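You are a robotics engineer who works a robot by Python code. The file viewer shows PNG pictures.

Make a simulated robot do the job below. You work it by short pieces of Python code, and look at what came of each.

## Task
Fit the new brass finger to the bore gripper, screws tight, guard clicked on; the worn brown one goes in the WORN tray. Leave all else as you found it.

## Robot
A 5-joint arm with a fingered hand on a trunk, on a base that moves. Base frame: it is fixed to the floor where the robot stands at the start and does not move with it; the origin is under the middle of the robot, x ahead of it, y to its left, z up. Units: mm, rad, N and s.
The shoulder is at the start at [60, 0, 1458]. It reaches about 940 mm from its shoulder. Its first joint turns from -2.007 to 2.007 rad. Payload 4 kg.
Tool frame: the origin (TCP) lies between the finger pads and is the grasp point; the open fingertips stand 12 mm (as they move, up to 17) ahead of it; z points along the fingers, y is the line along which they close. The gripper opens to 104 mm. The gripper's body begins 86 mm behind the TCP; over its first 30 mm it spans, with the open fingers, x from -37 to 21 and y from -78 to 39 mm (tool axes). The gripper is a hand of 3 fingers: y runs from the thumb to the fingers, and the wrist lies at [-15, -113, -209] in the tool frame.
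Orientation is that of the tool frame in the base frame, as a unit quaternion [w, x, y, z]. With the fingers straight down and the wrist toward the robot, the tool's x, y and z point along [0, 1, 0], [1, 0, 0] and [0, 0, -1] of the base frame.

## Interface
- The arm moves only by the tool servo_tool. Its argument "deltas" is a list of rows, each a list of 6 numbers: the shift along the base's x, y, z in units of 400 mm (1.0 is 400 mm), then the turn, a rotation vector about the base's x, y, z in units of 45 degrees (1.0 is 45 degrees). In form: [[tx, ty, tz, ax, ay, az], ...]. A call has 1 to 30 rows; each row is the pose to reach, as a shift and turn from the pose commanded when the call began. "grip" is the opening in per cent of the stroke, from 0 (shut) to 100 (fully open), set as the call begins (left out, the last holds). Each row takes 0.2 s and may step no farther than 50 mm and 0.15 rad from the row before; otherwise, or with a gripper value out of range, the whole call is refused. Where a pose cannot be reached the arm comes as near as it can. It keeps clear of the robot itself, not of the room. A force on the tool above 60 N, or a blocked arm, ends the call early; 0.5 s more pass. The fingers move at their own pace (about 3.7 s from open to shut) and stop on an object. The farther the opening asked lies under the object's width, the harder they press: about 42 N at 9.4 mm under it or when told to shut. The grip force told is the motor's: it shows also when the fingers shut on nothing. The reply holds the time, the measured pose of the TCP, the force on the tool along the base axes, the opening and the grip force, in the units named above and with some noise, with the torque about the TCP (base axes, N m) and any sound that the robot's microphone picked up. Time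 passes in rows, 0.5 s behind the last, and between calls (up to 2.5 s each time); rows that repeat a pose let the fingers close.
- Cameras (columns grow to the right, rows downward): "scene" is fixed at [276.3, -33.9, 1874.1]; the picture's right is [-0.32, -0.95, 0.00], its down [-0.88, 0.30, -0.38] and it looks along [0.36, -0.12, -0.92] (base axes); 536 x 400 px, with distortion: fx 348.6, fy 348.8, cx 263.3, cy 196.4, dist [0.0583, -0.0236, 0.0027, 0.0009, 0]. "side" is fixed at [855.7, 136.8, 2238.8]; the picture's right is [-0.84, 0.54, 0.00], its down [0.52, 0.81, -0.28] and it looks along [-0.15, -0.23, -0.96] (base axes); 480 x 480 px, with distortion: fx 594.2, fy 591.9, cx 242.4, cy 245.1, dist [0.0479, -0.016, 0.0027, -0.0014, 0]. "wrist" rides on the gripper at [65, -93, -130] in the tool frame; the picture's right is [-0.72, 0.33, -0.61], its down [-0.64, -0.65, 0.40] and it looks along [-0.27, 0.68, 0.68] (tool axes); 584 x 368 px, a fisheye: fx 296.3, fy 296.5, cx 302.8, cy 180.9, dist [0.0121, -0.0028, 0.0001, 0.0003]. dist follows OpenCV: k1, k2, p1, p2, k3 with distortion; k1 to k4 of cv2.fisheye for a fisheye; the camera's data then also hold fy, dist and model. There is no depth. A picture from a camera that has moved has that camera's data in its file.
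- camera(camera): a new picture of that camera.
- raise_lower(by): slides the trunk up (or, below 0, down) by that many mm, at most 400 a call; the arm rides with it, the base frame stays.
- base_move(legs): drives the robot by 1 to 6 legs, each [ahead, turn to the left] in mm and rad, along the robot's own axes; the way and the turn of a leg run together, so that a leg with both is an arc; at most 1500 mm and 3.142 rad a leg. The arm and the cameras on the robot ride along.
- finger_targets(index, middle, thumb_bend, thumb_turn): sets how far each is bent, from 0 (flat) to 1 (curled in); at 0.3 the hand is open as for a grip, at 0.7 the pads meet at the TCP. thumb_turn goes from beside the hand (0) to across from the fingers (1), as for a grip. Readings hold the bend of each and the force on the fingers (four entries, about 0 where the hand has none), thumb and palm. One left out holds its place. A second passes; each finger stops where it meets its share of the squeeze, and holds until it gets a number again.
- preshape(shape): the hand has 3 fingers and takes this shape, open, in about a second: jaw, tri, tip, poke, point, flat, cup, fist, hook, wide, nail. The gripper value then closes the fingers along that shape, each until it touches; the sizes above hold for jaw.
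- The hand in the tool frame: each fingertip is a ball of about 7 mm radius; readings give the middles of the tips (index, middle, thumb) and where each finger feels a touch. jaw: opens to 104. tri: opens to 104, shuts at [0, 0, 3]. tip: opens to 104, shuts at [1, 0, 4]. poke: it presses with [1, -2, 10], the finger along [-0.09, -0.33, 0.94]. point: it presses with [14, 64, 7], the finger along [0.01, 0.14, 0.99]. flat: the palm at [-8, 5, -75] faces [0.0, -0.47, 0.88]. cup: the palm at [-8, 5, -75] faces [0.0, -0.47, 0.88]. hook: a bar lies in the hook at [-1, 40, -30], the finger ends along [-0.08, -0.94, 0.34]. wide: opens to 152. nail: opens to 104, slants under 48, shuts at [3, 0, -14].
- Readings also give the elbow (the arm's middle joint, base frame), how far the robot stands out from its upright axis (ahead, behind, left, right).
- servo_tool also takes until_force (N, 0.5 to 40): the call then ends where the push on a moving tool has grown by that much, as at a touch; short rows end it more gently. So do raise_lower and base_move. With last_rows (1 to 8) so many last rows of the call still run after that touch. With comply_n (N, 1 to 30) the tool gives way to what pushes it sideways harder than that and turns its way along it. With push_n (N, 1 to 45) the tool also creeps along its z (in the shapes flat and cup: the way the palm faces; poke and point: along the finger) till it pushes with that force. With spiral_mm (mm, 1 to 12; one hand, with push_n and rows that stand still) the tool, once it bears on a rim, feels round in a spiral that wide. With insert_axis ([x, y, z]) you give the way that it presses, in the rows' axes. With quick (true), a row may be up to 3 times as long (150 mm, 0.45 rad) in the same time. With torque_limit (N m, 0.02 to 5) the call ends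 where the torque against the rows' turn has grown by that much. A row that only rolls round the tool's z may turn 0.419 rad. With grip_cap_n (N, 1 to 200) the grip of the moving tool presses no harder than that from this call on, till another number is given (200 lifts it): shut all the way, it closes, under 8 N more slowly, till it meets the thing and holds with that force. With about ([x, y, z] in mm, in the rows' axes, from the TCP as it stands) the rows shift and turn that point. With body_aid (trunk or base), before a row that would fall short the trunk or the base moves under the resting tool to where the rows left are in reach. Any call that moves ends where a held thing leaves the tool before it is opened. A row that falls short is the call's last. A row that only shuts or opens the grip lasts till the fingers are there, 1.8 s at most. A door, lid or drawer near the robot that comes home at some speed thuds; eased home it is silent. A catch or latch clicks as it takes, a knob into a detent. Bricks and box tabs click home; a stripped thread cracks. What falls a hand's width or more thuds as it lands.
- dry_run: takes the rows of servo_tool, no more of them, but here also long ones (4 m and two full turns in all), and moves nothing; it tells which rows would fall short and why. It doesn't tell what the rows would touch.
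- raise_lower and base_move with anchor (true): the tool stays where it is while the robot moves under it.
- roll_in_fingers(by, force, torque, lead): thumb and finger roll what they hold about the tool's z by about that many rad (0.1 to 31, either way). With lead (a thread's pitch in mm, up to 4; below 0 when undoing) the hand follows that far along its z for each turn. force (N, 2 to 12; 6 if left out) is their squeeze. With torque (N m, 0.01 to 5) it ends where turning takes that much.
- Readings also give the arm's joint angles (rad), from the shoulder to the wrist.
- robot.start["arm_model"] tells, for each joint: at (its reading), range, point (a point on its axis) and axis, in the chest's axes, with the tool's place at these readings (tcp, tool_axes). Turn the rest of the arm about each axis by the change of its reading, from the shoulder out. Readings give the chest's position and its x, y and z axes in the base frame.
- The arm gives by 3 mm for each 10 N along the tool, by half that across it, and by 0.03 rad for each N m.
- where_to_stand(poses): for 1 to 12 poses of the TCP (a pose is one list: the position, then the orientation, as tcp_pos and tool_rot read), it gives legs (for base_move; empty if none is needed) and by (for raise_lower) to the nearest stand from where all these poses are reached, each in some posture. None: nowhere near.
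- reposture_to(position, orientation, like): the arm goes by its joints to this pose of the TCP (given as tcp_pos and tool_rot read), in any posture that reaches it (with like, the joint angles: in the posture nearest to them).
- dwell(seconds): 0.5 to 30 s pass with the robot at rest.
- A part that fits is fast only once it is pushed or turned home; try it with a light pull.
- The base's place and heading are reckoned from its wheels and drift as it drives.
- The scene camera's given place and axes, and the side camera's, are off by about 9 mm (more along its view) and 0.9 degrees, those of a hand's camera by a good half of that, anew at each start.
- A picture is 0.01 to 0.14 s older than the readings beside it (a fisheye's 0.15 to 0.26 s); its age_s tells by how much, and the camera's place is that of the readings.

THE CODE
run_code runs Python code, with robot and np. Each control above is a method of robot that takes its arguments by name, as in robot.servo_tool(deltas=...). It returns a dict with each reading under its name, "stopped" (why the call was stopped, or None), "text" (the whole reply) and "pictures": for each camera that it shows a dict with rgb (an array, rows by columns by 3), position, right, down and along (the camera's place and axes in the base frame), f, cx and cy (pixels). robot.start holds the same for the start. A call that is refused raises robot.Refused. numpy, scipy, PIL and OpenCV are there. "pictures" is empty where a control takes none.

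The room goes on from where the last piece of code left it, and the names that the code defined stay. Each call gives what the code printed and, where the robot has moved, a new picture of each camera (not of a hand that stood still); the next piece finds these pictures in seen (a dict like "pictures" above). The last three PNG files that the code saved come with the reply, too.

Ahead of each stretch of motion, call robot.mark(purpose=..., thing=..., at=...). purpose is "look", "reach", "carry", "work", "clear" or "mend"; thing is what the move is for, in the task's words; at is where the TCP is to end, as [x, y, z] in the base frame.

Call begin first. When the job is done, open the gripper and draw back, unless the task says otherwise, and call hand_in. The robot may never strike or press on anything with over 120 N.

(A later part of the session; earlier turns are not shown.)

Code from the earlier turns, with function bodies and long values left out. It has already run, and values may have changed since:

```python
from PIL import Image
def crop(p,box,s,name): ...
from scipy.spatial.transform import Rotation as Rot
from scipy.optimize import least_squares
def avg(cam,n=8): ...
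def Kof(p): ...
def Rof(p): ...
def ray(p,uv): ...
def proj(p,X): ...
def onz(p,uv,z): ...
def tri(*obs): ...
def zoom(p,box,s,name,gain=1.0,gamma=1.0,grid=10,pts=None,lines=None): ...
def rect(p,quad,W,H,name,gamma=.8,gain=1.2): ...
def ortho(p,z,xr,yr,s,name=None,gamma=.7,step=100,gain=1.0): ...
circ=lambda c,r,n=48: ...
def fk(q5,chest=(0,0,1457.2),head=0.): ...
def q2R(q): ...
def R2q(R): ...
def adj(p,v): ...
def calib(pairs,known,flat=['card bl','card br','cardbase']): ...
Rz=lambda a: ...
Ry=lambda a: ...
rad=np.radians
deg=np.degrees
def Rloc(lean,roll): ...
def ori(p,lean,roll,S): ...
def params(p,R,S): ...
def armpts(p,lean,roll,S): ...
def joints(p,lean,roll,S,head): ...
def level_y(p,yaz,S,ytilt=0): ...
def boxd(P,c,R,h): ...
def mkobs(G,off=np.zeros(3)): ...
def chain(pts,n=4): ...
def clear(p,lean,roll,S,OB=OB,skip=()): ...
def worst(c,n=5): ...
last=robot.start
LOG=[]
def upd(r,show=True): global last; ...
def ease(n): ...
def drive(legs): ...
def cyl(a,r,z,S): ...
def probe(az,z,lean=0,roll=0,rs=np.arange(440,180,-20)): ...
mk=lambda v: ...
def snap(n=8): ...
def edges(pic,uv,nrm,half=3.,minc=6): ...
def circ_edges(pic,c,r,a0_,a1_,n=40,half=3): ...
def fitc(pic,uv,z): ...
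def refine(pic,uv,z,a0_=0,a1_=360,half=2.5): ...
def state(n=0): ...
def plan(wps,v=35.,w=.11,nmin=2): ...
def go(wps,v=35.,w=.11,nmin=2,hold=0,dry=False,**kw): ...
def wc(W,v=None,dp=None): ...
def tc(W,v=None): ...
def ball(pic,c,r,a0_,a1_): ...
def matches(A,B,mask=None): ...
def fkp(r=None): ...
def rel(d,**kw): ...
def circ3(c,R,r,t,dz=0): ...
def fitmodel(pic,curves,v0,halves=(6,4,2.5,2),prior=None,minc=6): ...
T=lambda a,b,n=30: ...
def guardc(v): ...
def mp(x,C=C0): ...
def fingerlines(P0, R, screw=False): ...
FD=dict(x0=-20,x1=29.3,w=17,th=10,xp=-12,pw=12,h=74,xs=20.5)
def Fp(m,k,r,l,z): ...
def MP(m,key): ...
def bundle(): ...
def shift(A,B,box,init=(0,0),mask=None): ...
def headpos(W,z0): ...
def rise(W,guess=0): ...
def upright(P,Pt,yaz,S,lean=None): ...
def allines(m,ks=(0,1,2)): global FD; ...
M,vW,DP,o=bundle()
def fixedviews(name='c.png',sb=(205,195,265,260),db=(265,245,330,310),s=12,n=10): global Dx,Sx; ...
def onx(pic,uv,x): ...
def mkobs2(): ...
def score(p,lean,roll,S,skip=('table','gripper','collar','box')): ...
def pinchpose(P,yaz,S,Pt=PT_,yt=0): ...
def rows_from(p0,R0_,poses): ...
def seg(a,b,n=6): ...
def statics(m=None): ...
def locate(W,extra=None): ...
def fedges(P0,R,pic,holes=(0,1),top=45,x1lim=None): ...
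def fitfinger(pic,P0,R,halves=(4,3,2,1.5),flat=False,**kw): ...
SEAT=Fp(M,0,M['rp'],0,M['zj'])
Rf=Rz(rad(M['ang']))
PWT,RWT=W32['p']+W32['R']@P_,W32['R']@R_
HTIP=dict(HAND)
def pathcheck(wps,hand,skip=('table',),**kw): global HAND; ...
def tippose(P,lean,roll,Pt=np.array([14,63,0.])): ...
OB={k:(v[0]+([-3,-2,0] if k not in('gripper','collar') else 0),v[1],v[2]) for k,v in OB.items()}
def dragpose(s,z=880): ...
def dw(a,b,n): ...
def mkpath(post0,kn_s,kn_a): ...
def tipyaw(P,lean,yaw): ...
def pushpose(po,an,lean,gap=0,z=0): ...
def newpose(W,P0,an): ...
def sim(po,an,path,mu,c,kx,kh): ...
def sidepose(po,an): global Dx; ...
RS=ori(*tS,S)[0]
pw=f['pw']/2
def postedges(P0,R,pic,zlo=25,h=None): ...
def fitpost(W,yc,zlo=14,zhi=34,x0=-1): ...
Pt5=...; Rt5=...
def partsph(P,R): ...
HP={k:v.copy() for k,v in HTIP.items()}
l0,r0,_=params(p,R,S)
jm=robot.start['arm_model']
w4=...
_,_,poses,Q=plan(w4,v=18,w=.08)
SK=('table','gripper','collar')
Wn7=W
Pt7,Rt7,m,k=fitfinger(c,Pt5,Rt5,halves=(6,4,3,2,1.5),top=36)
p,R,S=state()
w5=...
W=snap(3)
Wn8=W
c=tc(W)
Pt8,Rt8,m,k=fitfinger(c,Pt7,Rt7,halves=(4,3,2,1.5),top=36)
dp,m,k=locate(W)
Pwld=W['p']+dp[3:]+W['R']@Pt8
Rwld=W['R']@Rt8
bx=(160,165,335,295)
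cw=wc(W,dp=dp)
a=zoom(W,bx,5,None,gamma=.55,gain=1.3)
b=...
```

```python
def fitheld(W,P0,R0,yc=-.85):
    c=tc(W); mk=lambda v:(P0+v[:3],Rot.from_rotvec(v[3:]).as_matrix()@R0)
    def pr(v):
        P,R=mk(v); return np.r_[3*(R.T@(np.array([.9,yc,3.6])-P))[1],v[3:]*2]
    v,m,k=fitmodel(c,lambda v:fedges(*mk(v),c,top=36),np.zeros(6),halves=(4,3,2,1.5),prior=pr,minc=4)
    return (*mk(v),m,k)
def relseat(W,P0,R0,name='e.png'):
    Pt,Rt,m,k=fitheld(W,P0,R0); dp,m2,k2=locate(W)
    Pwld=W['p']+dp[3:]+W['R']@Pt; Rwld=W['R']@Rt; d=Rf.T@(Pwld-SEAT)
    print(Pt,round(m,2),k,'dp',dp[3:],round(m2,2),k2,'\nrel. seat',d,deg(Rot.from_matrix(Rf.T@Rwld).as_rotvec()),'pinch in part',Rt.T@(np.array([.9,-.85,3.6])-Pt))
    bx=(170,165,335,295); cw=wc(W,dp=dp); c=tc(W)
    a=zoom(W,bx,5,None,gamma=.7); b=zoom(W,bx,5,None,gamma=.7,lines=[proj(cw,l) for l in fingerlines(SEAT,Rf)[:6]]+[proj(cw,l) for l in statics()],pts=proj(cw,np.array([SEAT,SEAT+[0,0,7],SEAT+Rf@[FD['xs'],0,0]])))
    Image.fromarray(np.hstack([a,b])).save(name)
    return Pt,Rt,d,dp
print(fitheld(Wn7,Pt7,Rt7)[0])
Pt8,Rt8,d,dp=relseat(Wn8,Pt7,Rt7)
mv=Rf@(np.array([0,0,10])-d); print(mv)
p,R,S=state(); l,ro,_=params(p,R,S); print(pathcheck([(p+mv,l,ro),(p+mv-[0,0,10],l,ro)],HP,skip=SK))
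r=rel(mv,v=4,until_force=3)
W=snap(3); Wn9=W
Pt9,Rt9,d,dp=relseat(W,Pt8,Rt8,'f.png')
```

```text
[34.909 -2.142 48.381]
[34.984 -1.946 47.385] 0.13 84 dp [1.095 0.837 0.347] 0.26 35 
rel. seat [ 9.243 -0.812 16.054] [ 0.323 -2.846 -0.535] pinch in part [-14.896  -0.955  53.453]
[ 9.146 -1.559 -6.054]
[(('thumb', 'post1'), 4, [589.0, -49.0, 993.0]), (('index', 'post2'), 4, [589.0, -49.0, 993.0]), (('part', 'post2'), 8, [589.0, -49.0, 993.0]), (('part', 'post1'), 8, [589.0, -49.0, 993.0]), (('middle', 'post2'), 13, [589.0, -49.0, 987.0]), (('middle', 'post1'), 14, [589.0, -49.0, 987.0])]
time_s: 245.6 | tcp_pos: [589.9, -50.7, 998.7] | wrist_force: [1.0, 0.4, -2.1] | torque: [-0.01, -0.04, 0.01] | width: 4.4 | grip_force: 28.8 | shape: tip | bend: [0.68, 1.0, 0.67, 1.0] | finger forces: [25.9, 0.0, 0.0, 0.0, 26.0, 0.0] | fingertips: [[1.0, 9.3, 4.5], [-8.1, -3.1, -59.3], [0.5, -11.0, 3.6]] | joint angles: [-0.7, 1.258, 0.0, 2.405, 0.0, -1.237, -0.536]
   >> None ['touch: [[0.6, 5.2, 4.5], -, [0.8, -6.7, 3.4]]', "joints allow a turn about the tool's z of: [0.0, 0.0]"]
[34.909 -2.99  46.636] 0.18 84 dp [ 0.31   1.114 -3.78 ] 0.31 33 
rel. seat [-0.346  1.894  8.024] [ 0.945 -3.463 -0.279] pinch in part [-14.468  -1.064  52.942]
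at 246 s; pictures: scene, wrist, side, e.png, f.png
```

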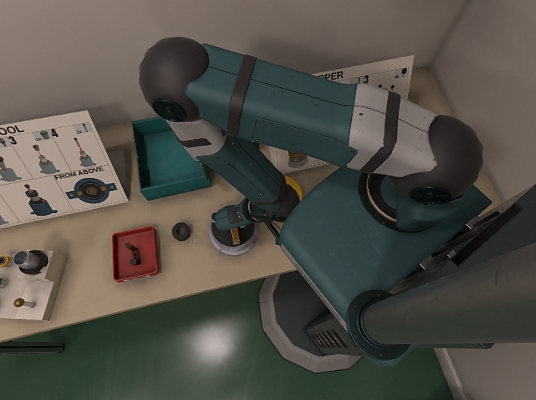

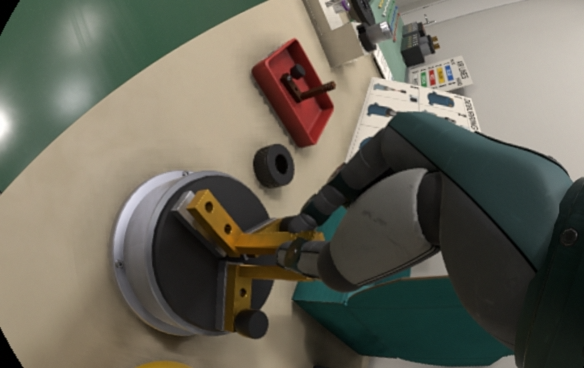

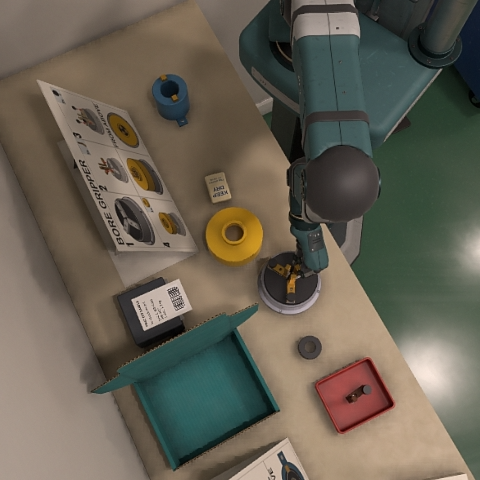

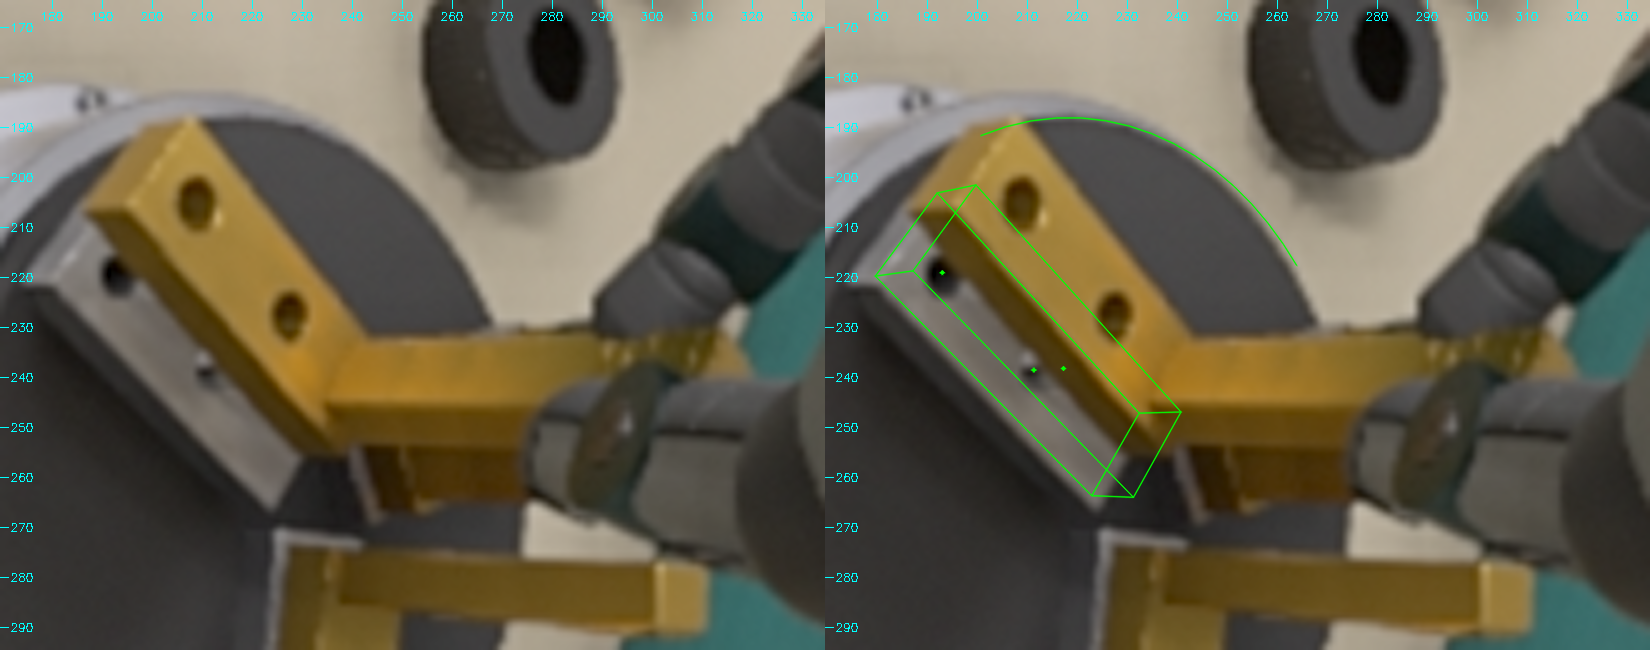

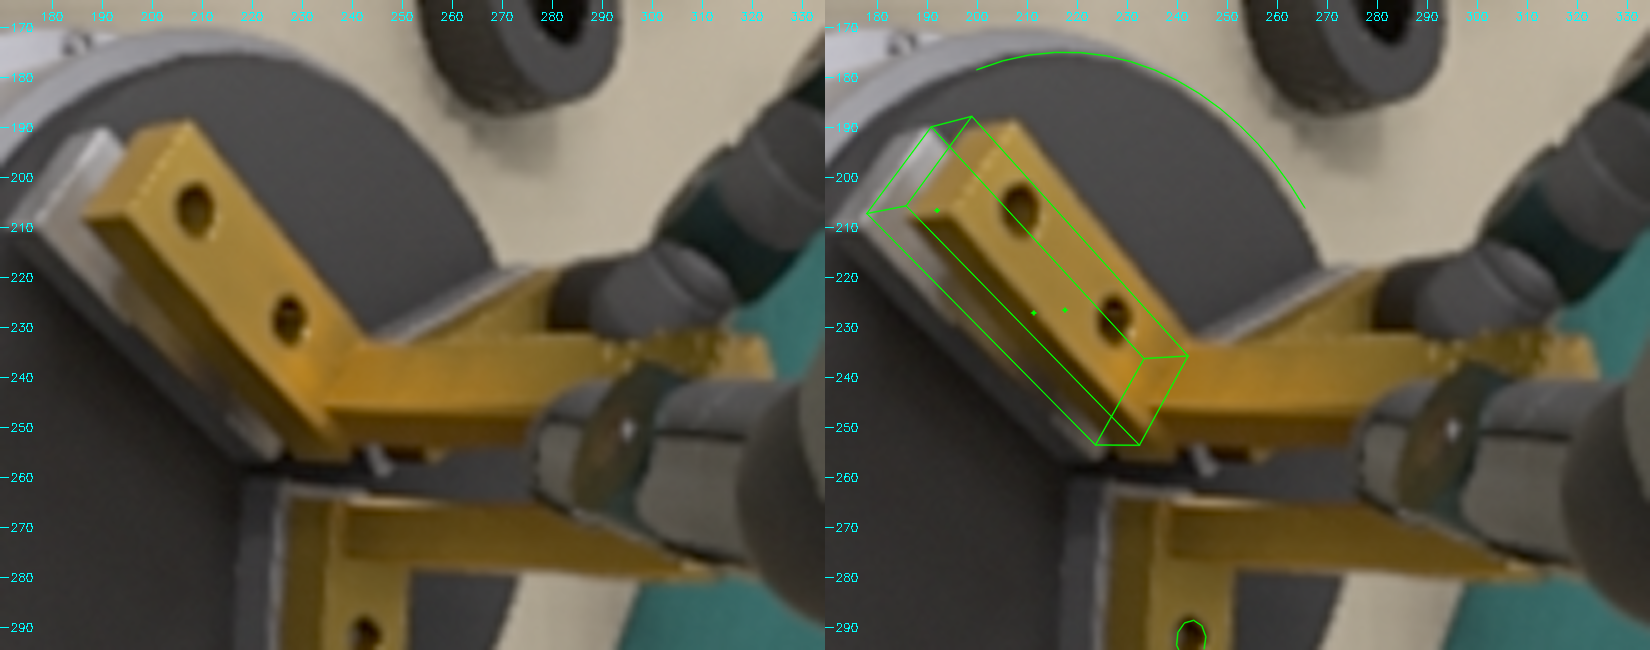

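```python
def fk(q):
    P=np.array(jm['tcp'],float); R=np.array(jm['tool_axes'],float).T
    for j in range(6,-1,-1):
        a=np.array(jm['axis'][j],float)
        if not a.any(): continue
        Rj=Rot.from_rotvec(a/np.linalg.norm(a)*(q[j]-jm['at'][j])).as_matrix(); c=np.array(jm['point'][j]); P=c+Rj@(P-c); R=Rj@R
    return CH+Rz(HD)@P,Rz(HD)@R
idx=range(8,len(LOG))
CH=np.mean([LOG[i]['chest position'] for i in idx],0); HD=np.mean([np.arctan2(LOG[i]['chest axes'][0][1],LOG[i]['chest axes'][0][0]) for i in idx]); print(CH,HD,np.std([LOG[i]['chest position'] for i in idx],0))
for i in [13,16,35,36,37,38,39,40,len(LOG)-2,len(LOG)-1]:
    l=LOG[i]; P,R=fk(l['joint angles']); print(i,l['time_s'],P.round(1),(np.array(l['tcp_pos'])-P).round(1),np.array(l['chest position'])-CH,'pinch in seat frame',(Rf.T@(P+R@[.8,0,3.5]-SEAT)).round(1),(Rf.T@(np.array(l['tcp_pos'])+R@[.8,0,3.5]-SEAT)).round(1))
```

```text
[ 368.646 -341.103 1458.75 ] 0.3408654745397542 [0.726 0.849 0.276]
13 36.9 [553.3 -47.1 955.6] [ 0.3 -0.3 -0.1] [-0.446  0.003  0.15 ] pinch in seat frame [20.  -0.6 20.8] [19.8 -0.4 20.7]
16 72.3 [553.8 -47.7 956.1] [-0.2  0.1 -2.1] [-0.346 -0.197  0.15 ] pinch in seat frame [19.5 -0.1 21.4] [19.7 -0.2 19.2]
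35 145.8 [ 582.9  -49.5 1035.5] [ 1.9  0.7 -1.2] [ 0.554 -0.797 -0.15 ] pinch in seat frame [-10.9  -0.3 100.7] [-12.7  -1.2  99.5]
36 146.7 [ 582.9  -49.5 1035.5] [ 1.7  0.7 -1.3] [ 0.454 -0.797 -0.15 ] pinch in seat frame [-10.8  -0.3 100.7] [-12.5  -1.2  99.4]
37 156.8 [586.6 -50.4 994.8] [-0.2  1.2 -1. ] [ 0.454 -0.697 -0.15 ] pinch in seat frame [-14.6   0.3  60. ] [-14.3  -0.9  59. ]
38 158.7 [586.  -50.2 994.2] [ 0.3  1.1 -0.9] [ 0.554 -0.797 -0.15 ] pinch in seat frame [-14.    0.2  59.4] [-14.2  -1.   58.5]
39 160.3 [585.9 -50.4 999.9] [-0.2  1.5 -1.4] [ 0.454 -0.697 -0.15 ] pinch in seat frame [-13.9   0.3  65.1] [-13.6  -1.1  63.7]
40 161.7 [ 585.7  -50.8 1011.9] [ 0.3  0.  -1.4] [ 0.454 -0.697 -0.15 ] pinch in seat frame [-13.7   0.8  77.1] [-14.    0.7  75.7]
76 244.4 [ 580.1  -48.9 1004.9] [-0.5  1.2 -1.6] [-1.046  0.103 -0.45 ] pinch in seat frame [-7.9 -0.7 70.1] [-7.3 -1.8 68.5]
77 245.6 [589.2 -51.  999. ] [ 0.7  0.3 -0.3] [-1.146  0.003 -0.45 ] pinch in seat frame [-17.2   0.6  64.2] [-17.9   0.3  63.9]
at 246 s; pictures: none, as the robot has not moved
```

```python
p,R,S=state(); l,ro,_=params(p,R,S)
a1=p+Rf@[1.2,-1.0,-.5]; a2=a1+[0,0,-9.5]
r=go([(a1,l,ro),(a2,l,ro)],v=1.6,hold=2,until_force=3.5)
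W=snap(3); Wn10=W
Pt10,Rt10,d,dp=relseat(W,Pt9,Rt9,'f.png')
P,R=fk(last['joint angles']); print((Rf.T@(P+R@[.8,0,3.5]-SEAT)).round(1))
```

```text
time_s: 247.6 | tcp_pos: [589.0, -49.1, 988.5] | wrist_force: [-0.2, -0.1, 0.7] | torque: [0.04, -0.03, 0.0] | width: 4.4 | grip_force: 28.0 | shape: tip | bend: [0.68, 1.0, 0.67, 1.0] | finger forces: [26.3, 0.1, 0.0, 0.0, 26.3, 0.1] | fingertips: [[1.0, 9.3, 4.5], [-8.1, -3.1, -59.3], [0.5, -11.0, 3.6]] | joint angles: [-0.705, 1.285, 0.0, 2.381, 0.0, -1.241, -0.532]
   >> stopped in row 8: the force on the tool changed by as much as was asked; the commanded pose now lies on the row's line, as far along as the tool got ['touch: [[0.3, 5.1, 3.7], -, [0.0, -6.9, 2.2]]', "joints allow a turn about the tool's z of: [0.0, 0.0]", "stopped in row 8: the force on the tool changed by as much as was asked; the commanded pose now lies on the row's line, as far along as the tool got"]
STOP stopped in row 8: the force on the tool changed by as much as was asked; the commanded pose now lies on the row's line, as far along as the tool got
[34.033 -3.54  45.869] 0.17 81 dp [ 0.471  1.009 -1.23 ] 0.35 36 
rel. seat [0.074 0.874 1.419] [ 0.834 -2.551  0.009] pinch in part [-14.917  -1.521  51.642]
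[-16.   -1.   55.6]
at 248 s; pictures: scene, wrist, side, f.png
```

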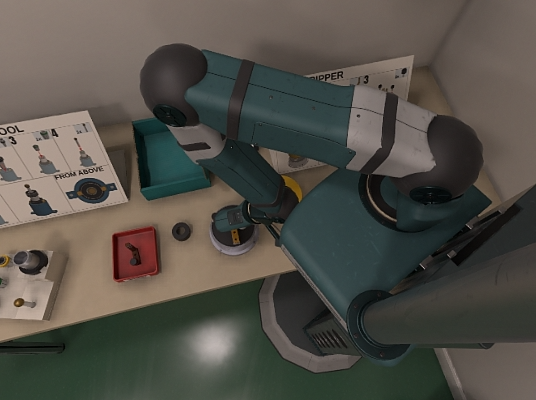

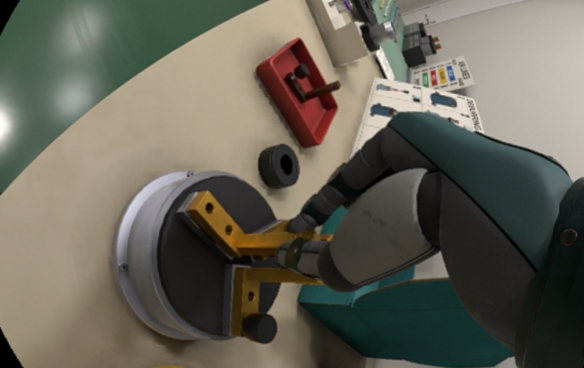

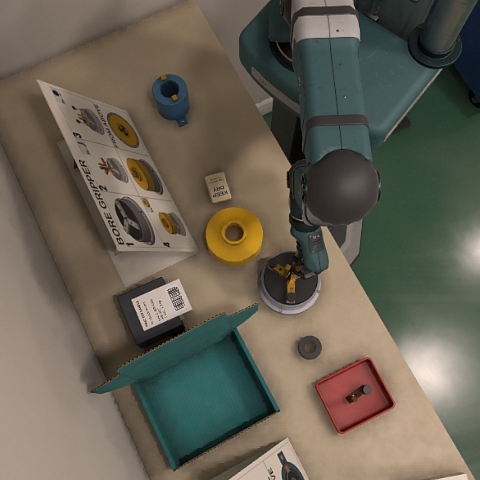

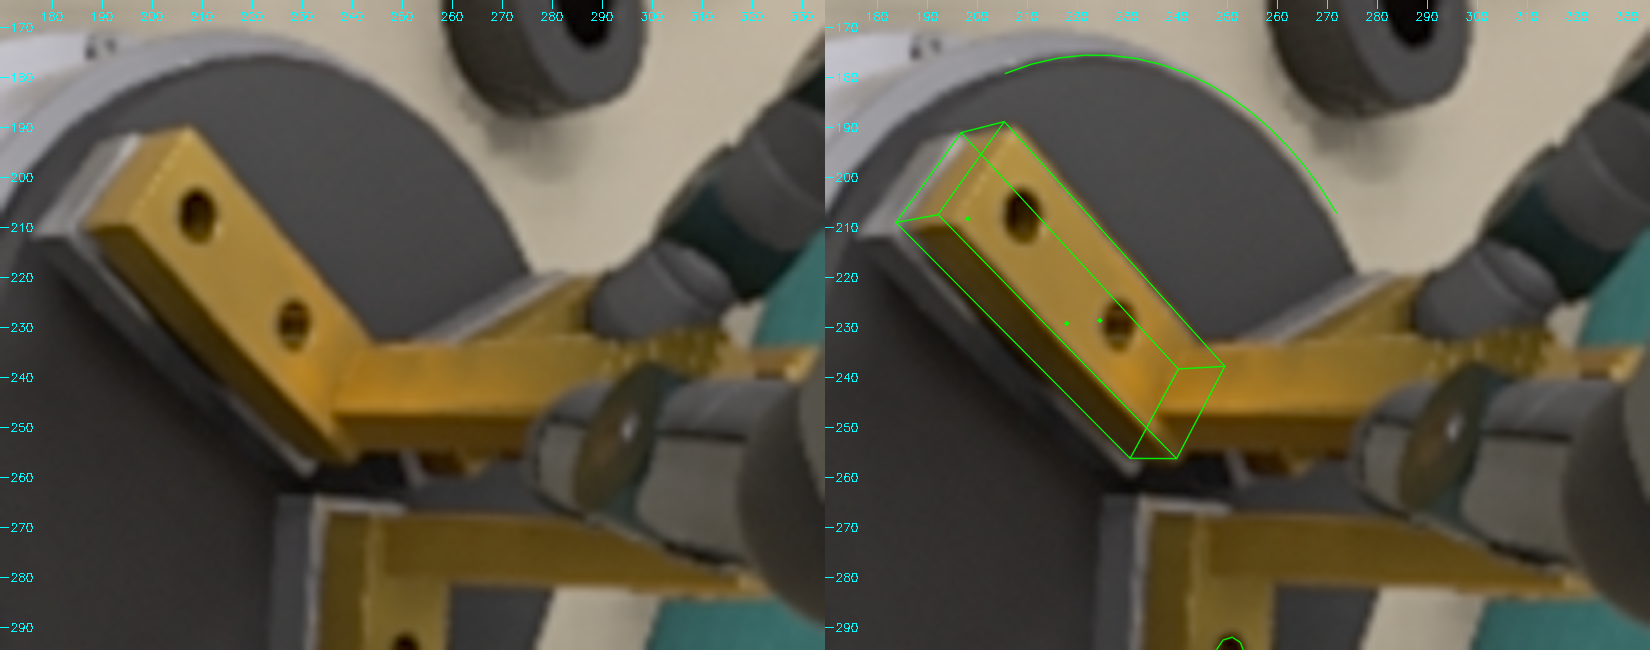

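```python
r=rel(Rf@[2.2,.4,-.2],v=1.5)
W=snap(2); Pt11,Rt11,d,dp=relseat(W,Pt10,Rt10,'e.png')
if np.linalg.norm(d[:2])<2.2 and d[2]<3:
    p,R,S=state()
    robot.mark(purpose='clear',thing='new brass finger',at=[float(x) for x in p+[-6,0,30]])
    upd(robot.servo_tool(deltas=[[0]*6],grip=17))
    W=snap(3); Wn12=W
    dp,m2,k2=locate(W); cw=wc(W,dp=dp)
    Ps,Rs_,m,k=fitfinger(cw,SEAT,Rf,top=36); print('free fit',Rf.T@(Ps-SEAT),deg(Rot.from_matrix(Rf.T@Rs_).as_rotvec()),m,k)
    Ps,Rs_,m,k=fitfinger(cw,SEAT,Rf,top=36,flat=True); print('flat fit',Rf.T@(Ps-SEAT),deg(Rot.from_matrix(Rf.T@Rs_).as_rotvec()),m,k)
    bx=(170,165,335,295)
    a=zoom(W,bx,5,None,gamma=.7); b=zoom(W,bx,5,None,gamma=.7,lines=[proj(cw,l) for l in fingerlines(SEAT,Rf)]+[proj(cw,l) for l in statics()])
    Image.fromarray(np.hstack([a,b])).save('f.png')
```

```text
time_s: 248.4 | tcp_pos: [585.6, -48.7, 990.6] | wrist_force: [0.4, -0.1, 0.1] | torque: [0.05, -0.05, -0.02] | width: 4.4 | grip_force: 28.3 | shape: tip | bend: [0.68, 1.0, 0.67, 1.0] | finger forces: [26.6, 0.0, 0.0, 0.0, 25.9, 0.1] | fingertips: [[1.0, 9.3, 4.5], [-8.1, -3.1, -59.3], [0.5, -11.0, 3.6]] | joint angles: [-0.709, 1.288, 0.0, 2.384, 0.0, -1.248, -0.529]
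   >> None ['touch: [[0.5, 5.1, 3.7], -, [-0.6, -6.8, 2.9]]', "joints allow a turn about the tool's z of: [0.0, 0.0]"]
[32.598 -1.883 48.602] 0.18 83 dp [ 2.343  0.099 -3.202] 0.34 35 
rel. seat [-0.76  -0.091 -0.553] [-0.069 -0.38  -0.446] pinch in part [-14.529  -0.856  53.096]
time_s: 249.7 | tcp_pos: [585.3, -48.9, 990.6] | wrist_force: [0.9, -0.1, -0.1] | torque: [0.0, -0.03, -0.01] | width: 20.4 | grip_force: 0.0 | shape: tip | bend: [0.62, 0.94, 0.63, 1.0] | finger forces: [0.0, 0.0, 0.0, 0.0, 0.1, 0.0] | fingertips: [[-0.2, 16.7, 3.6], [-9.1, -4.4, -49.7], [-0.5, -17.3, 2.8]] | joint angles: [-0.709, 1.288, 0.0, 2.384, 0.0, -1.246, -0.529]
   >> None ['mean force: [0.03, 0.04, -0.12]', "joints allow a turn about the tool's z of: [0.0, 0.0]"]
free fit [-0.754  0.281 -0.858] [-0.519  1.306 -0.038] 0.15972607906652217 84
flat fit [-0.032  0.853 -0.007] [-0.     0.007  0.722] 0.21720484820220048 85
at 250 s; pictures: scene, wrist, side, e.png, f.png
```

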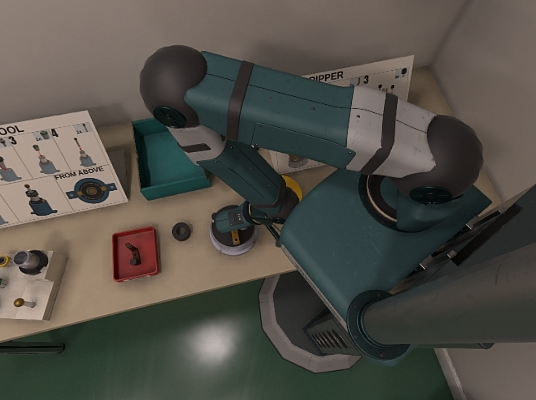

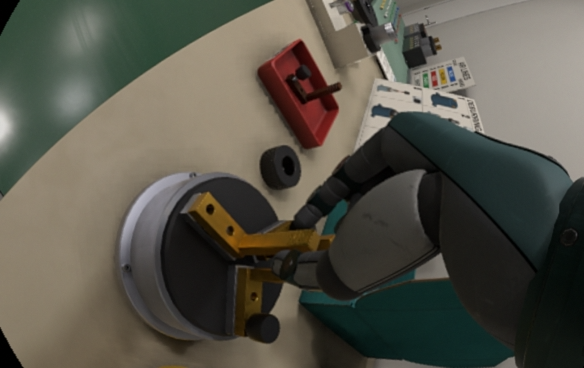

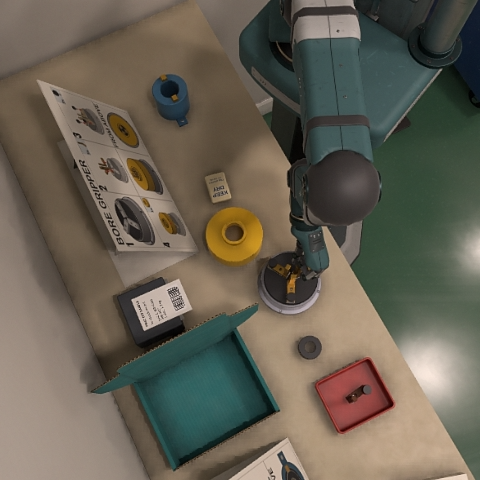

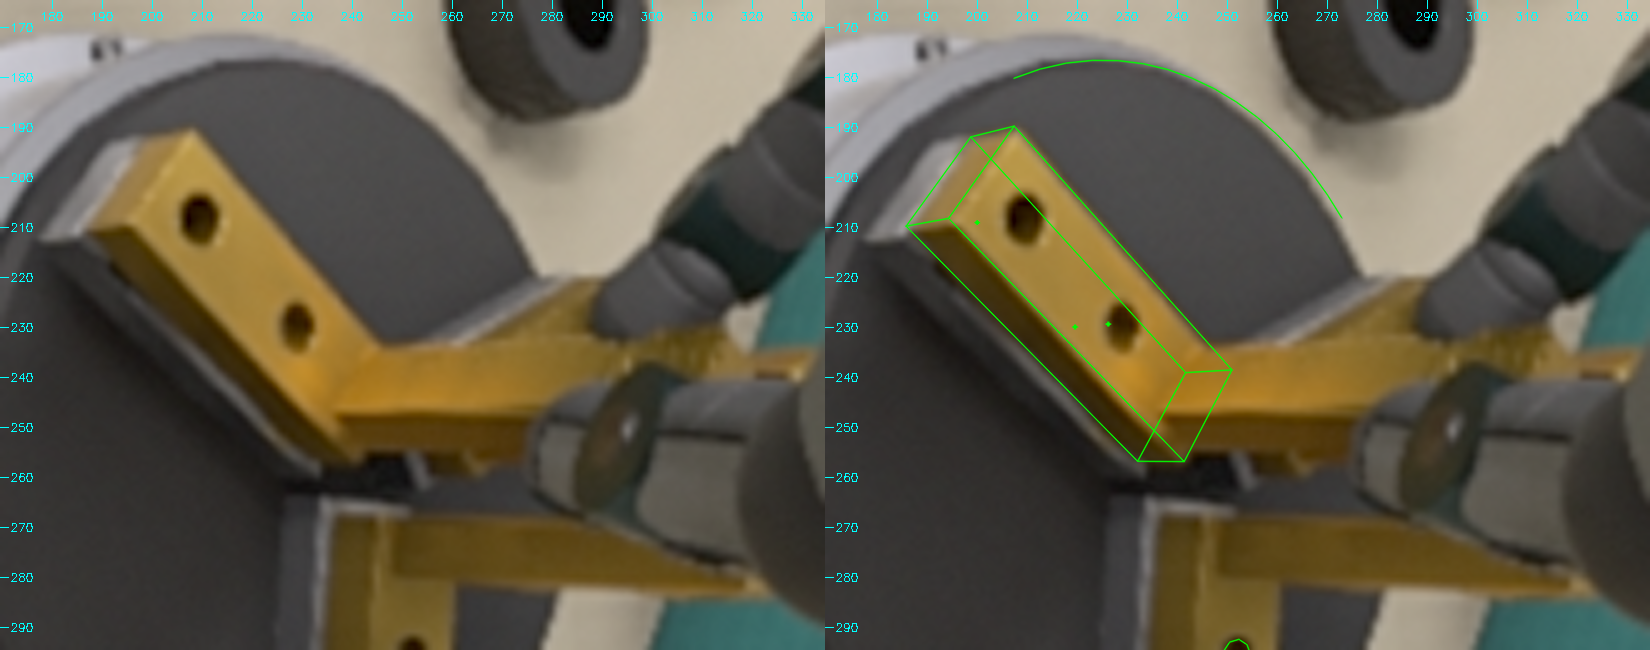

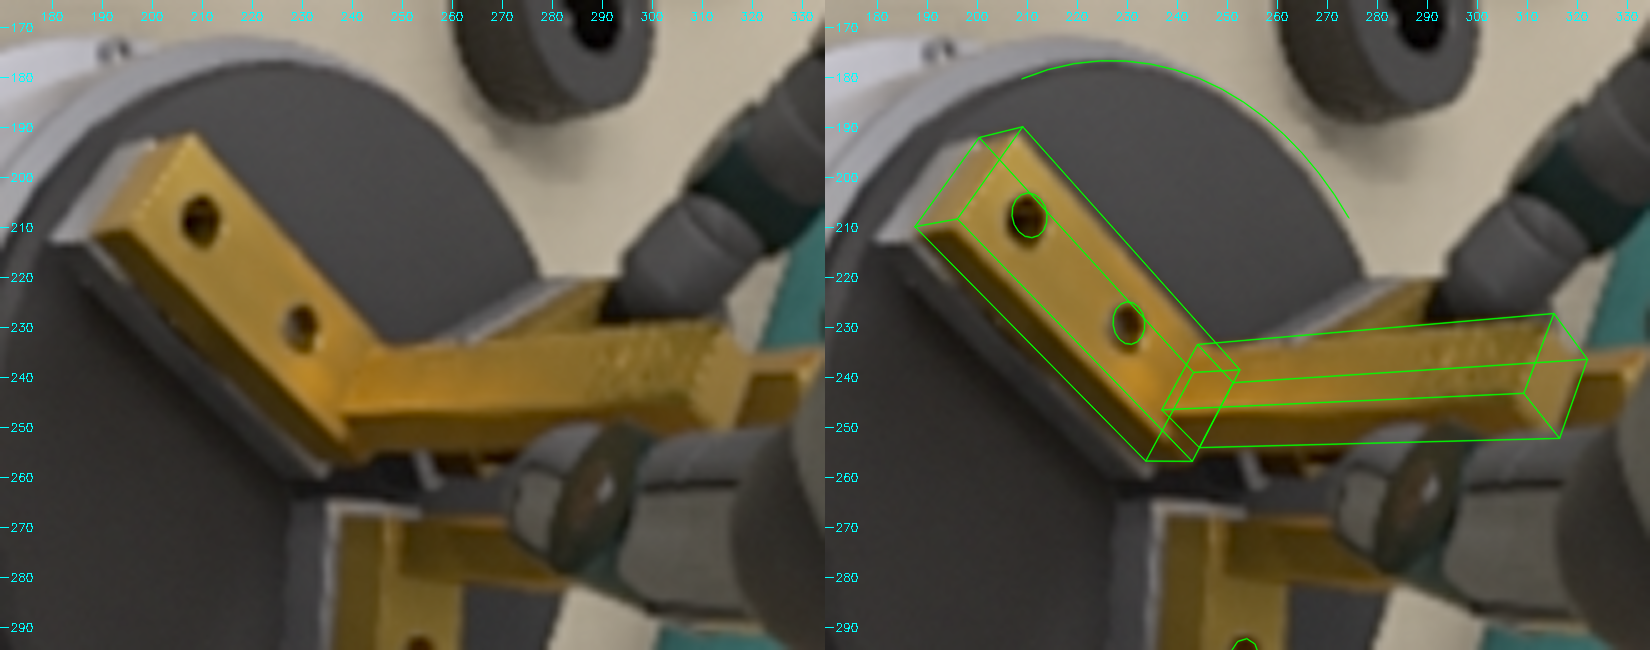

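```python
p,R,S=state(); l,ro,_=params(p,R,S)
OB['post0']=(MP(M,('ptop',0))-[0,0,33],Rz(rad(M['ang'])),np.array([4.8,5.7,33.]))
OB['wornpost']=(PWT+RWT@[-15.5,0,34],RWT,np.array([4.5,5.7,34.]))
SH=PWT+RWT@[FD['xs'],0,FD['th']]; print(PWT,SH)
w6=[(p+[-7,.6,26],l,ro),((572,-35,1028),.06,-.45),((580,60,1020),.03,-.25),((588,200,975),0,0),((590,234,945),0,0),((592,236,928),0,0)]
pc=pathcheck(w6,HTIP,skip=SK); print(pc)
go(w6,dry=True)
Dx=avg('side',6); a=zoom(Dx,(340,375,380,410),16,None,gamma=.6); b=zoom(Wn12,(280,60,345,110),11,None,gamma=.6)
Image.fromarray(np.hstack([a[:550],b])).save('a.png')
```

```text
[616.253 238.725 865.057] [595.528 237.456 874.614]
[(('thumb', 'post0'), 4, [582.0, -49.0, 1002.0]), (('index', 'post0'), 6, [584.0, -49.0, 996.0]), (('thumb', 'post1'), 10, [584.0, -49.0, 996.0]), (('index', 'post2'), 11, [584.0, -49.0, 996.0]), (('middle', 'post0'), 16, [584.0, -49.0, 996.0]), (('middle', 'post2'), 22, [584.0, -49.0, 996.0])]
DRY 11 every row is in reach
at 250 s; pictures: scene, wrist, side, a.png
```

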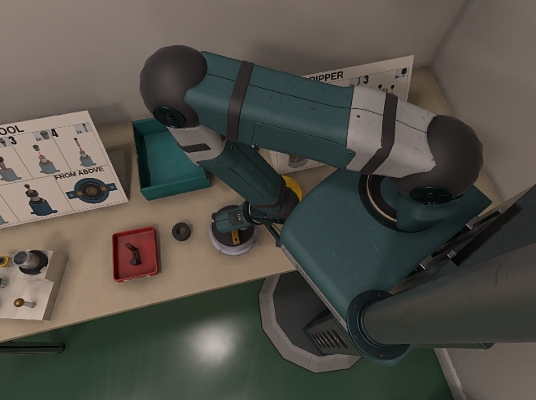

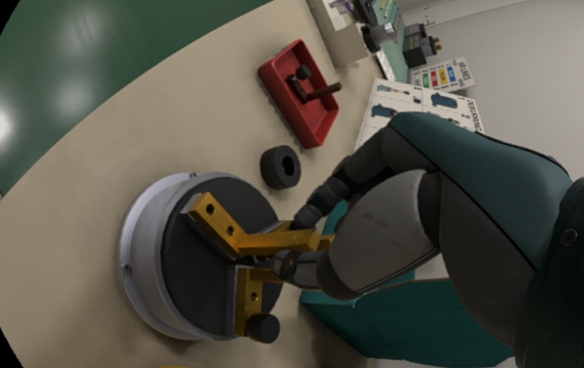

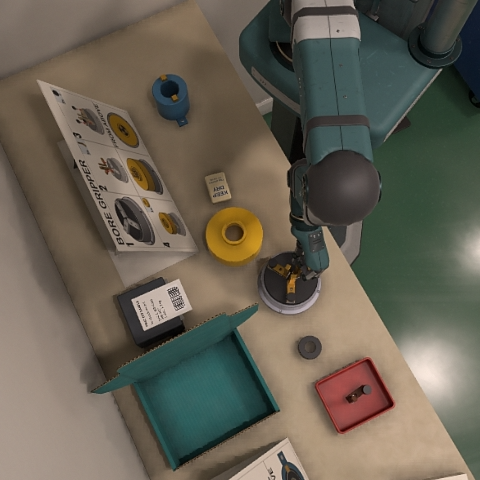

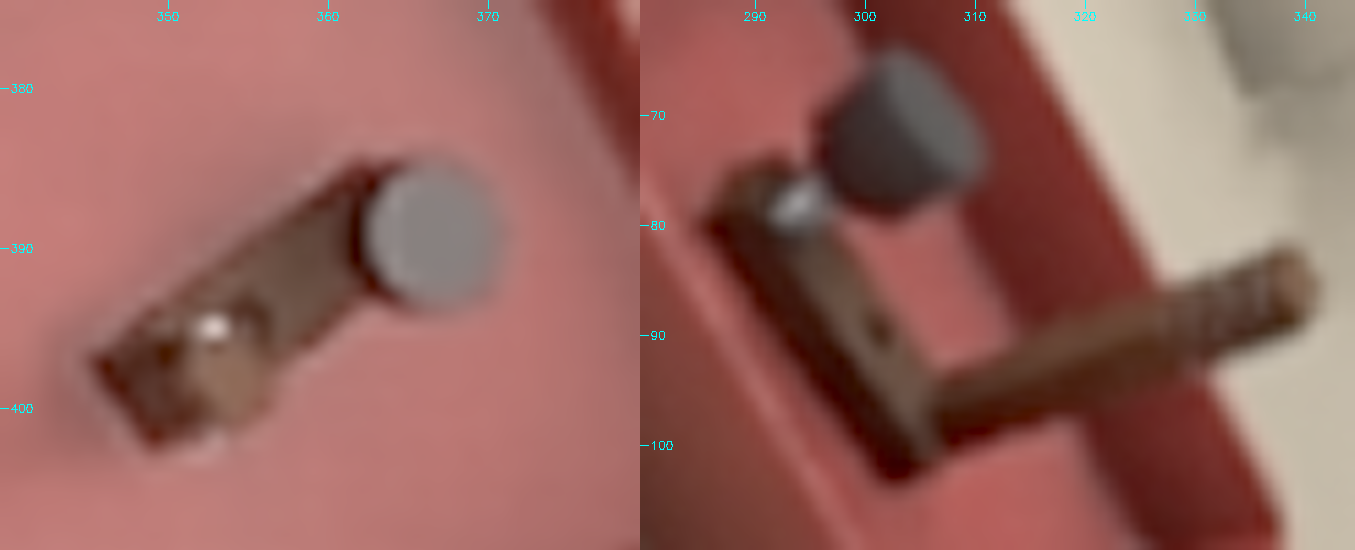

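```python
robot.mark(purpose='reach',thing='screw',at=[592.,237.,893.])
r=go([(p+[-3,.3,10],l,ro)]+w6,v=24,w=.08,grip=34)
W=snap(3); Ws1=W; c=wc(W)
u=proj(c,SH+[10,0,20]).astype(int); bx=(u[0]-60,u[1]-50,u[0]+80,u[1]+60)
a=zoom(W,bx,6,None,gamma=.6); b=zoom(W,bx,6,None,gamma=.6,lines=[proj(c,l) for l in fingerlines(PWT,RWT)])
Image.fromarray(np.hstack([a,b])).save('a.png')
```

```text
time_s: 253.1 | tcp_pos: [592.3, 235.3, 926.6] | wrist_force: [-0.8, 0.0, 0.1] | torque: [-0.02, 0.02, -0.02] | width: 36.5 | grip_force: 0.1 | shape: tip | bend: [0.56, 0.93, 0.56, 1.0] | finger forces: [0.1, 0.0, 0.1, 0.1, 0.0, 0.1] | fingertips: [[-0.1, 24.0, 4.3], [-8.5, -4.6, -47.1], [0.3, -26.1, 3.3]] | joint angles: [-0.911, 1.426, 0.0, 1.459, 0.0, -0.391, -0.003]
   >> None ["joints allow a turn about the tool's z of: [0.0, 0.0]"]
at 253 s; pictures: scene, wrist, side, a.png
```

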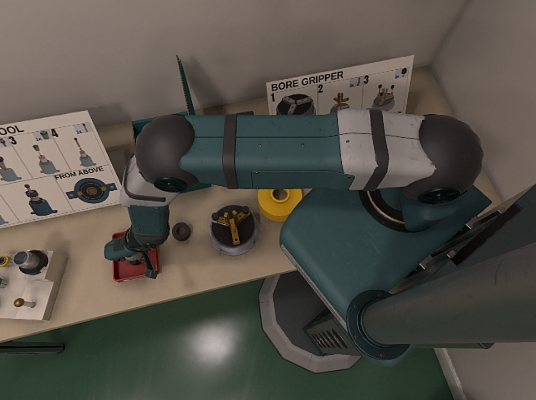

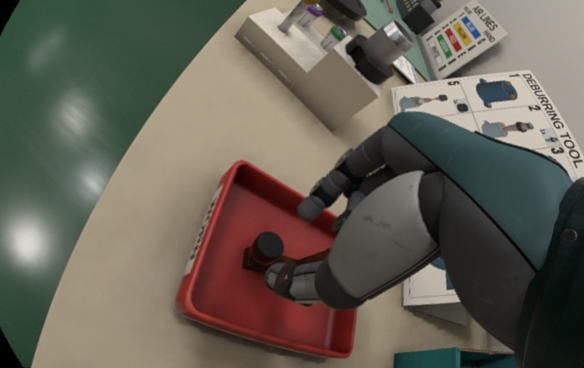

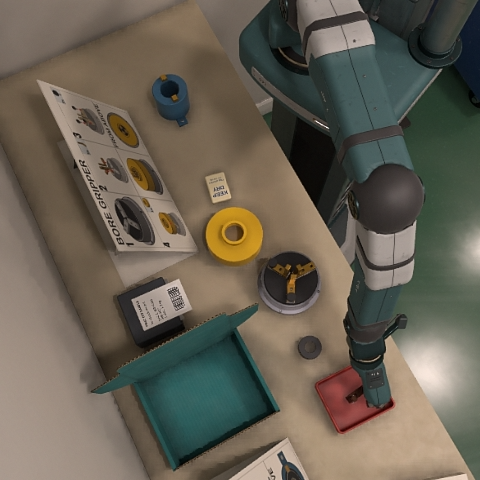

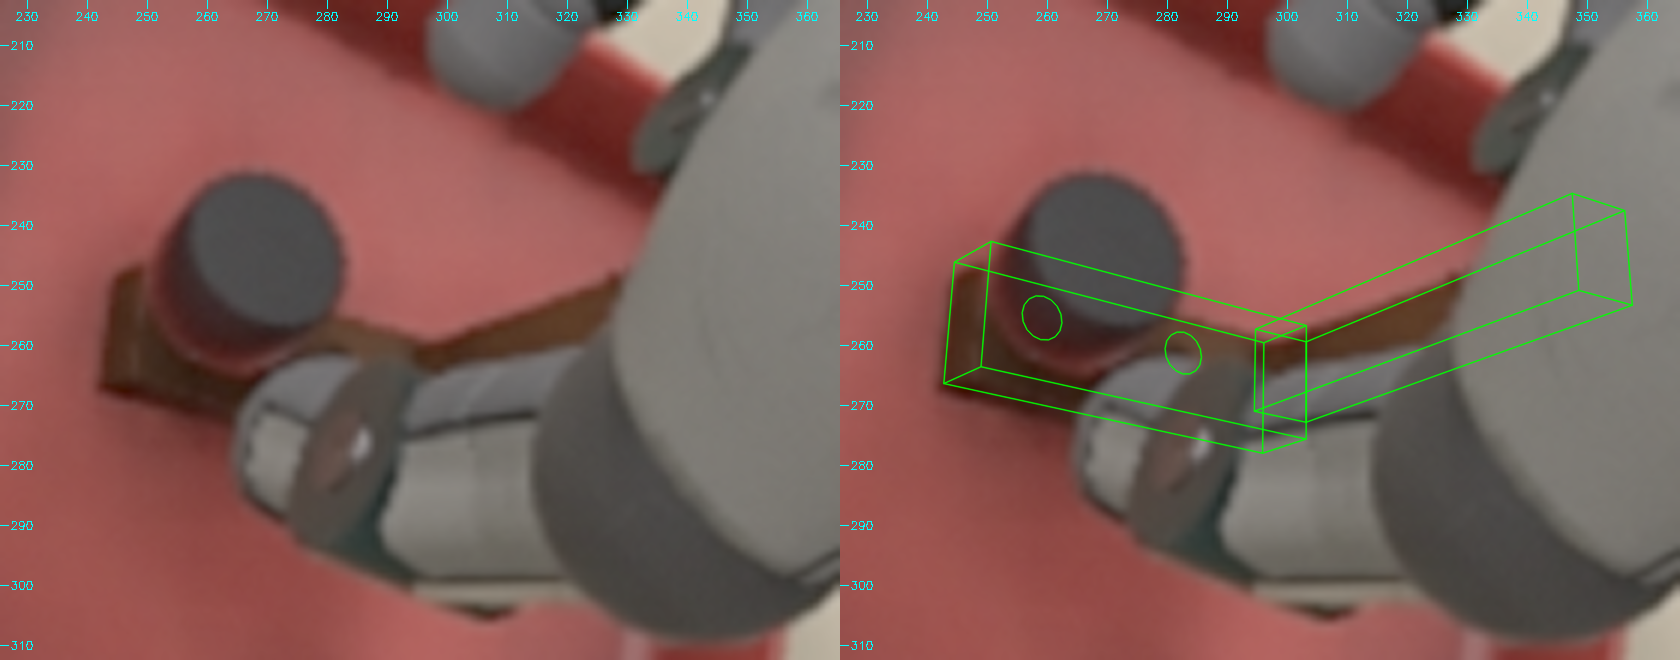

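```python
def axR(a):
    a=a/np.linalg.norm(a); x=np.cross([0,1,0],a); x/=np.linalg.norm(x); return np.c_[x,np.cross(a,x),a]
def screwc(top,ax,cam,Rr=9.8,H=15.,a0=0,a1=345,b=(-80,80),shank=False):
    ax=ax/np.linalg.norm(ax); v=cam-top; x=v-ax*(v@ax); x/=np.linalg.norm(x); Rm=np.c_[x,np.cross(ax,x),ax]
    C=[circ3(top,Rm,Rr,T(a0,a1,24)),circ3(top-H*ax,Rm,Rr,T(b[0],b[1],12))]
    if shank:
        C+=[circ3(top-(H+SL)*ax,Rm,2.3,T(0,360,12))]+[np.array([top-H*ax+s*2.3*Rm[:,1],top-(H+SL)*ax+s*2.3*Rm[:,1]]) for s in(-1,1)]
    return C
SL=14
c=wc(Ws1)
# local hand correction from the worn finger's foot
def wf(v):
    f=FD; w=f['w']/2
    C=[seg((f['x1'],-w+2,0),(f['x1'],w-1,0),8),seg((f['x1']-1,w,0),(12,w,0),8),seg((-8,-w,f['th']),(0,-w,f['th']),5),seg((f['xp'],-pw,13),(f['xp'],-pw,42),8)]
    return [PWT+np.r_[v,0]+k@RWT.T for k in C]
v,m,k=fitmodel(c,wf,[0,0],halves=(3,2,2),minc=3); print(v,m,k); SH2=SH+np.r_[v,0]; piv=SH2-[0,0,4.7]
def mk(v):
    ax=np.array([v[0],v[1],1]); ax/=np.linalg.norm(ax); return piv+np.r_[v[3:5],0]+v[2]*ax,ax
best=[]
for tx in(-.3,-.15,0):
  for ty in(-.15,0,.15):
    v,m,k=fitmodel(c,lambda v:screwc(*mk(v),c['position'],b=(-80,40)),[tx,ty,25,0,0],halves=(5,4,3,2,1.5),minc=3,prior=lambda v:v[3:]*.8)
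    best.append((round(m,2),k,v.round(2)))
best.sort(key=lambda x:x[0]+.05*(36-x[1])); print(best[:4]); top,ax=mk(best[0][2]); print(top,ax)
bx=(235,222,300,278)
b=zoom(Ws1,bx,11,None,gamma=.6,lines=[proj(c,l) for l in screwc(top,ax,c['position'],a1=360,shank=True)])
c12=wc(Wn12); d=zoom(Wn12,(280,55,345,111),11,None,gamma=.6,lines=[proj(c12,l) for l in screwc(top,ax,c12['position'],a1=360,shank=True)+fingerlines(PWT+SH2-SH,RWT)])
Image.fromarray(np.hstack([b,d])).save('a.png')
```

```text
[-0.406 -1.582] 0.18547080875218894 16
[(0.12, 32, array([-0.17,  0.15, 20.75,  3.02,  3.67])), (0.13, 32, array([-0.17,  0.15, 20.84,  3.  ,  3.59])), (0.16, 25, array([-0.15, -0.18, 48.24, -9.57,  0.09])), (0.14, 18, array([-0.15,  0.11, 14.26,  0.02, -0.02]))]
[594.702 242.58  890.151] [-0.166  0.146  0.975]
at 253 s; pictures: a.png
```

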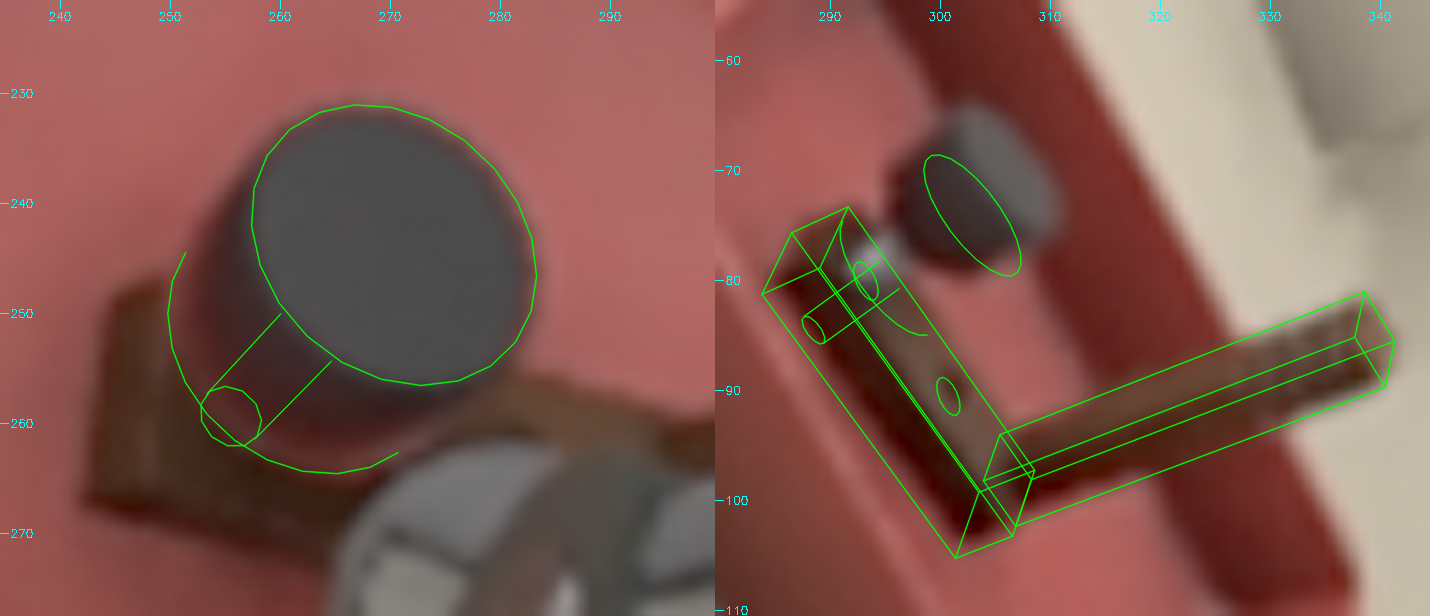

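```python
def fitmulti(pics,curves,v0,halves=(4,3,2,1.5),prior=None,minc=3):
    v=np.array(v0,float)
    for h in halves:
        D=[]
        for i,pic in enumerate(pics):
            U=[];N=[];OK=[]
            for cc in curves(v,i):
                u=proj(pic,cc); d=np.gradient(u,axis=0); d/=np.linalg.norm(d,axis=1)[:,None]; n=np.c_[-d[:,1],d[:,0]]
                for a,b in zip(u,n):
                    e=edges(pic,[a],[b],h,minc); OK.append(len(e)>0); U.append(e[0] if len(e) else a); N.append(b)
            D.append(tuple(map(np.array,(U,N,OK))))
        def res(v):
            r=np.concatenate([((proj(pic,np.vstack(curves(v,i)))-D[i][0])*D[i][1]).sum(1)[D[i][2]] for i,pic in enumerate(pics)])
            return r if prior is None else np.r_[r,prior(v)]
        o=least_squares(res,v,loss='cauchy',f_scale=.2*h,x_scale='jac'); v=o.x
    return v,float(np.median(np.abs(o.fun))),[int(d[2].sum()) for d in D]
PW2=PWT+SH2-SH
vv,m,k=fitmodel(c12,lambda v:[q+[v[0],0,v[1]] for q in fedges(PW2,RWT,c12,holes=())],[0,0],halves=(2,1.5),minc=3); print(vv,m,k)
c12=wc(Wn12,dp=np.r_[0,0,0,-vv[0],0,-vv[1]])
pics=[c,c12]
v,m,k=fitmulti(pics,lambda v,i:screwc(*mk(v),pics[i]['position'],Rr=v[5],H=v[6],b=(-80,60) if i==0 else (-70,80)),[-.17,.15,28,0,0,9.4,14],prior=lambda v:v[3:5]*.4,halves=(3,2,1.5,1.5))
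print(v,m,k); top,ax=mk(v); SR,SHH=v[5:7]; print(top,ax,deg(np.arccos(ax[2])))
b=zoom(Ws1,bx,11,None,gamma=.6,lines=[proj(c,l) for l in screwc(top,ax,c['position'],Rr=SR,H=SHH,a1=360,shank=True)])
d=zoom(Wn12,(280,55,345,111),11,None,gamma=.6,lines=[proj(c12,l) for l in screwc(top,ax,c12['position'],Rr=SR,H=SHH,a1=360,shank=True)+fingerlines(PW2,RWT)])
Image.fromarray(np.hstack([b,d])).save('a.png')
print('axis in tool',Ws1['R'].T@ax)
```

```text
[-0.313  1.361] 0.173865437091038 57
[-0.173  0.134 30.302 -0.525 -1.618  9.25  14.113] 0.17115830650990022 [31, 35]
[589.475 238.226 899.516] [-0.169  0.131  0.977] 12.349441155099143
axis in tool [ 0.199  0.072 -0.977]
at 253 s; pictures: a.png
```

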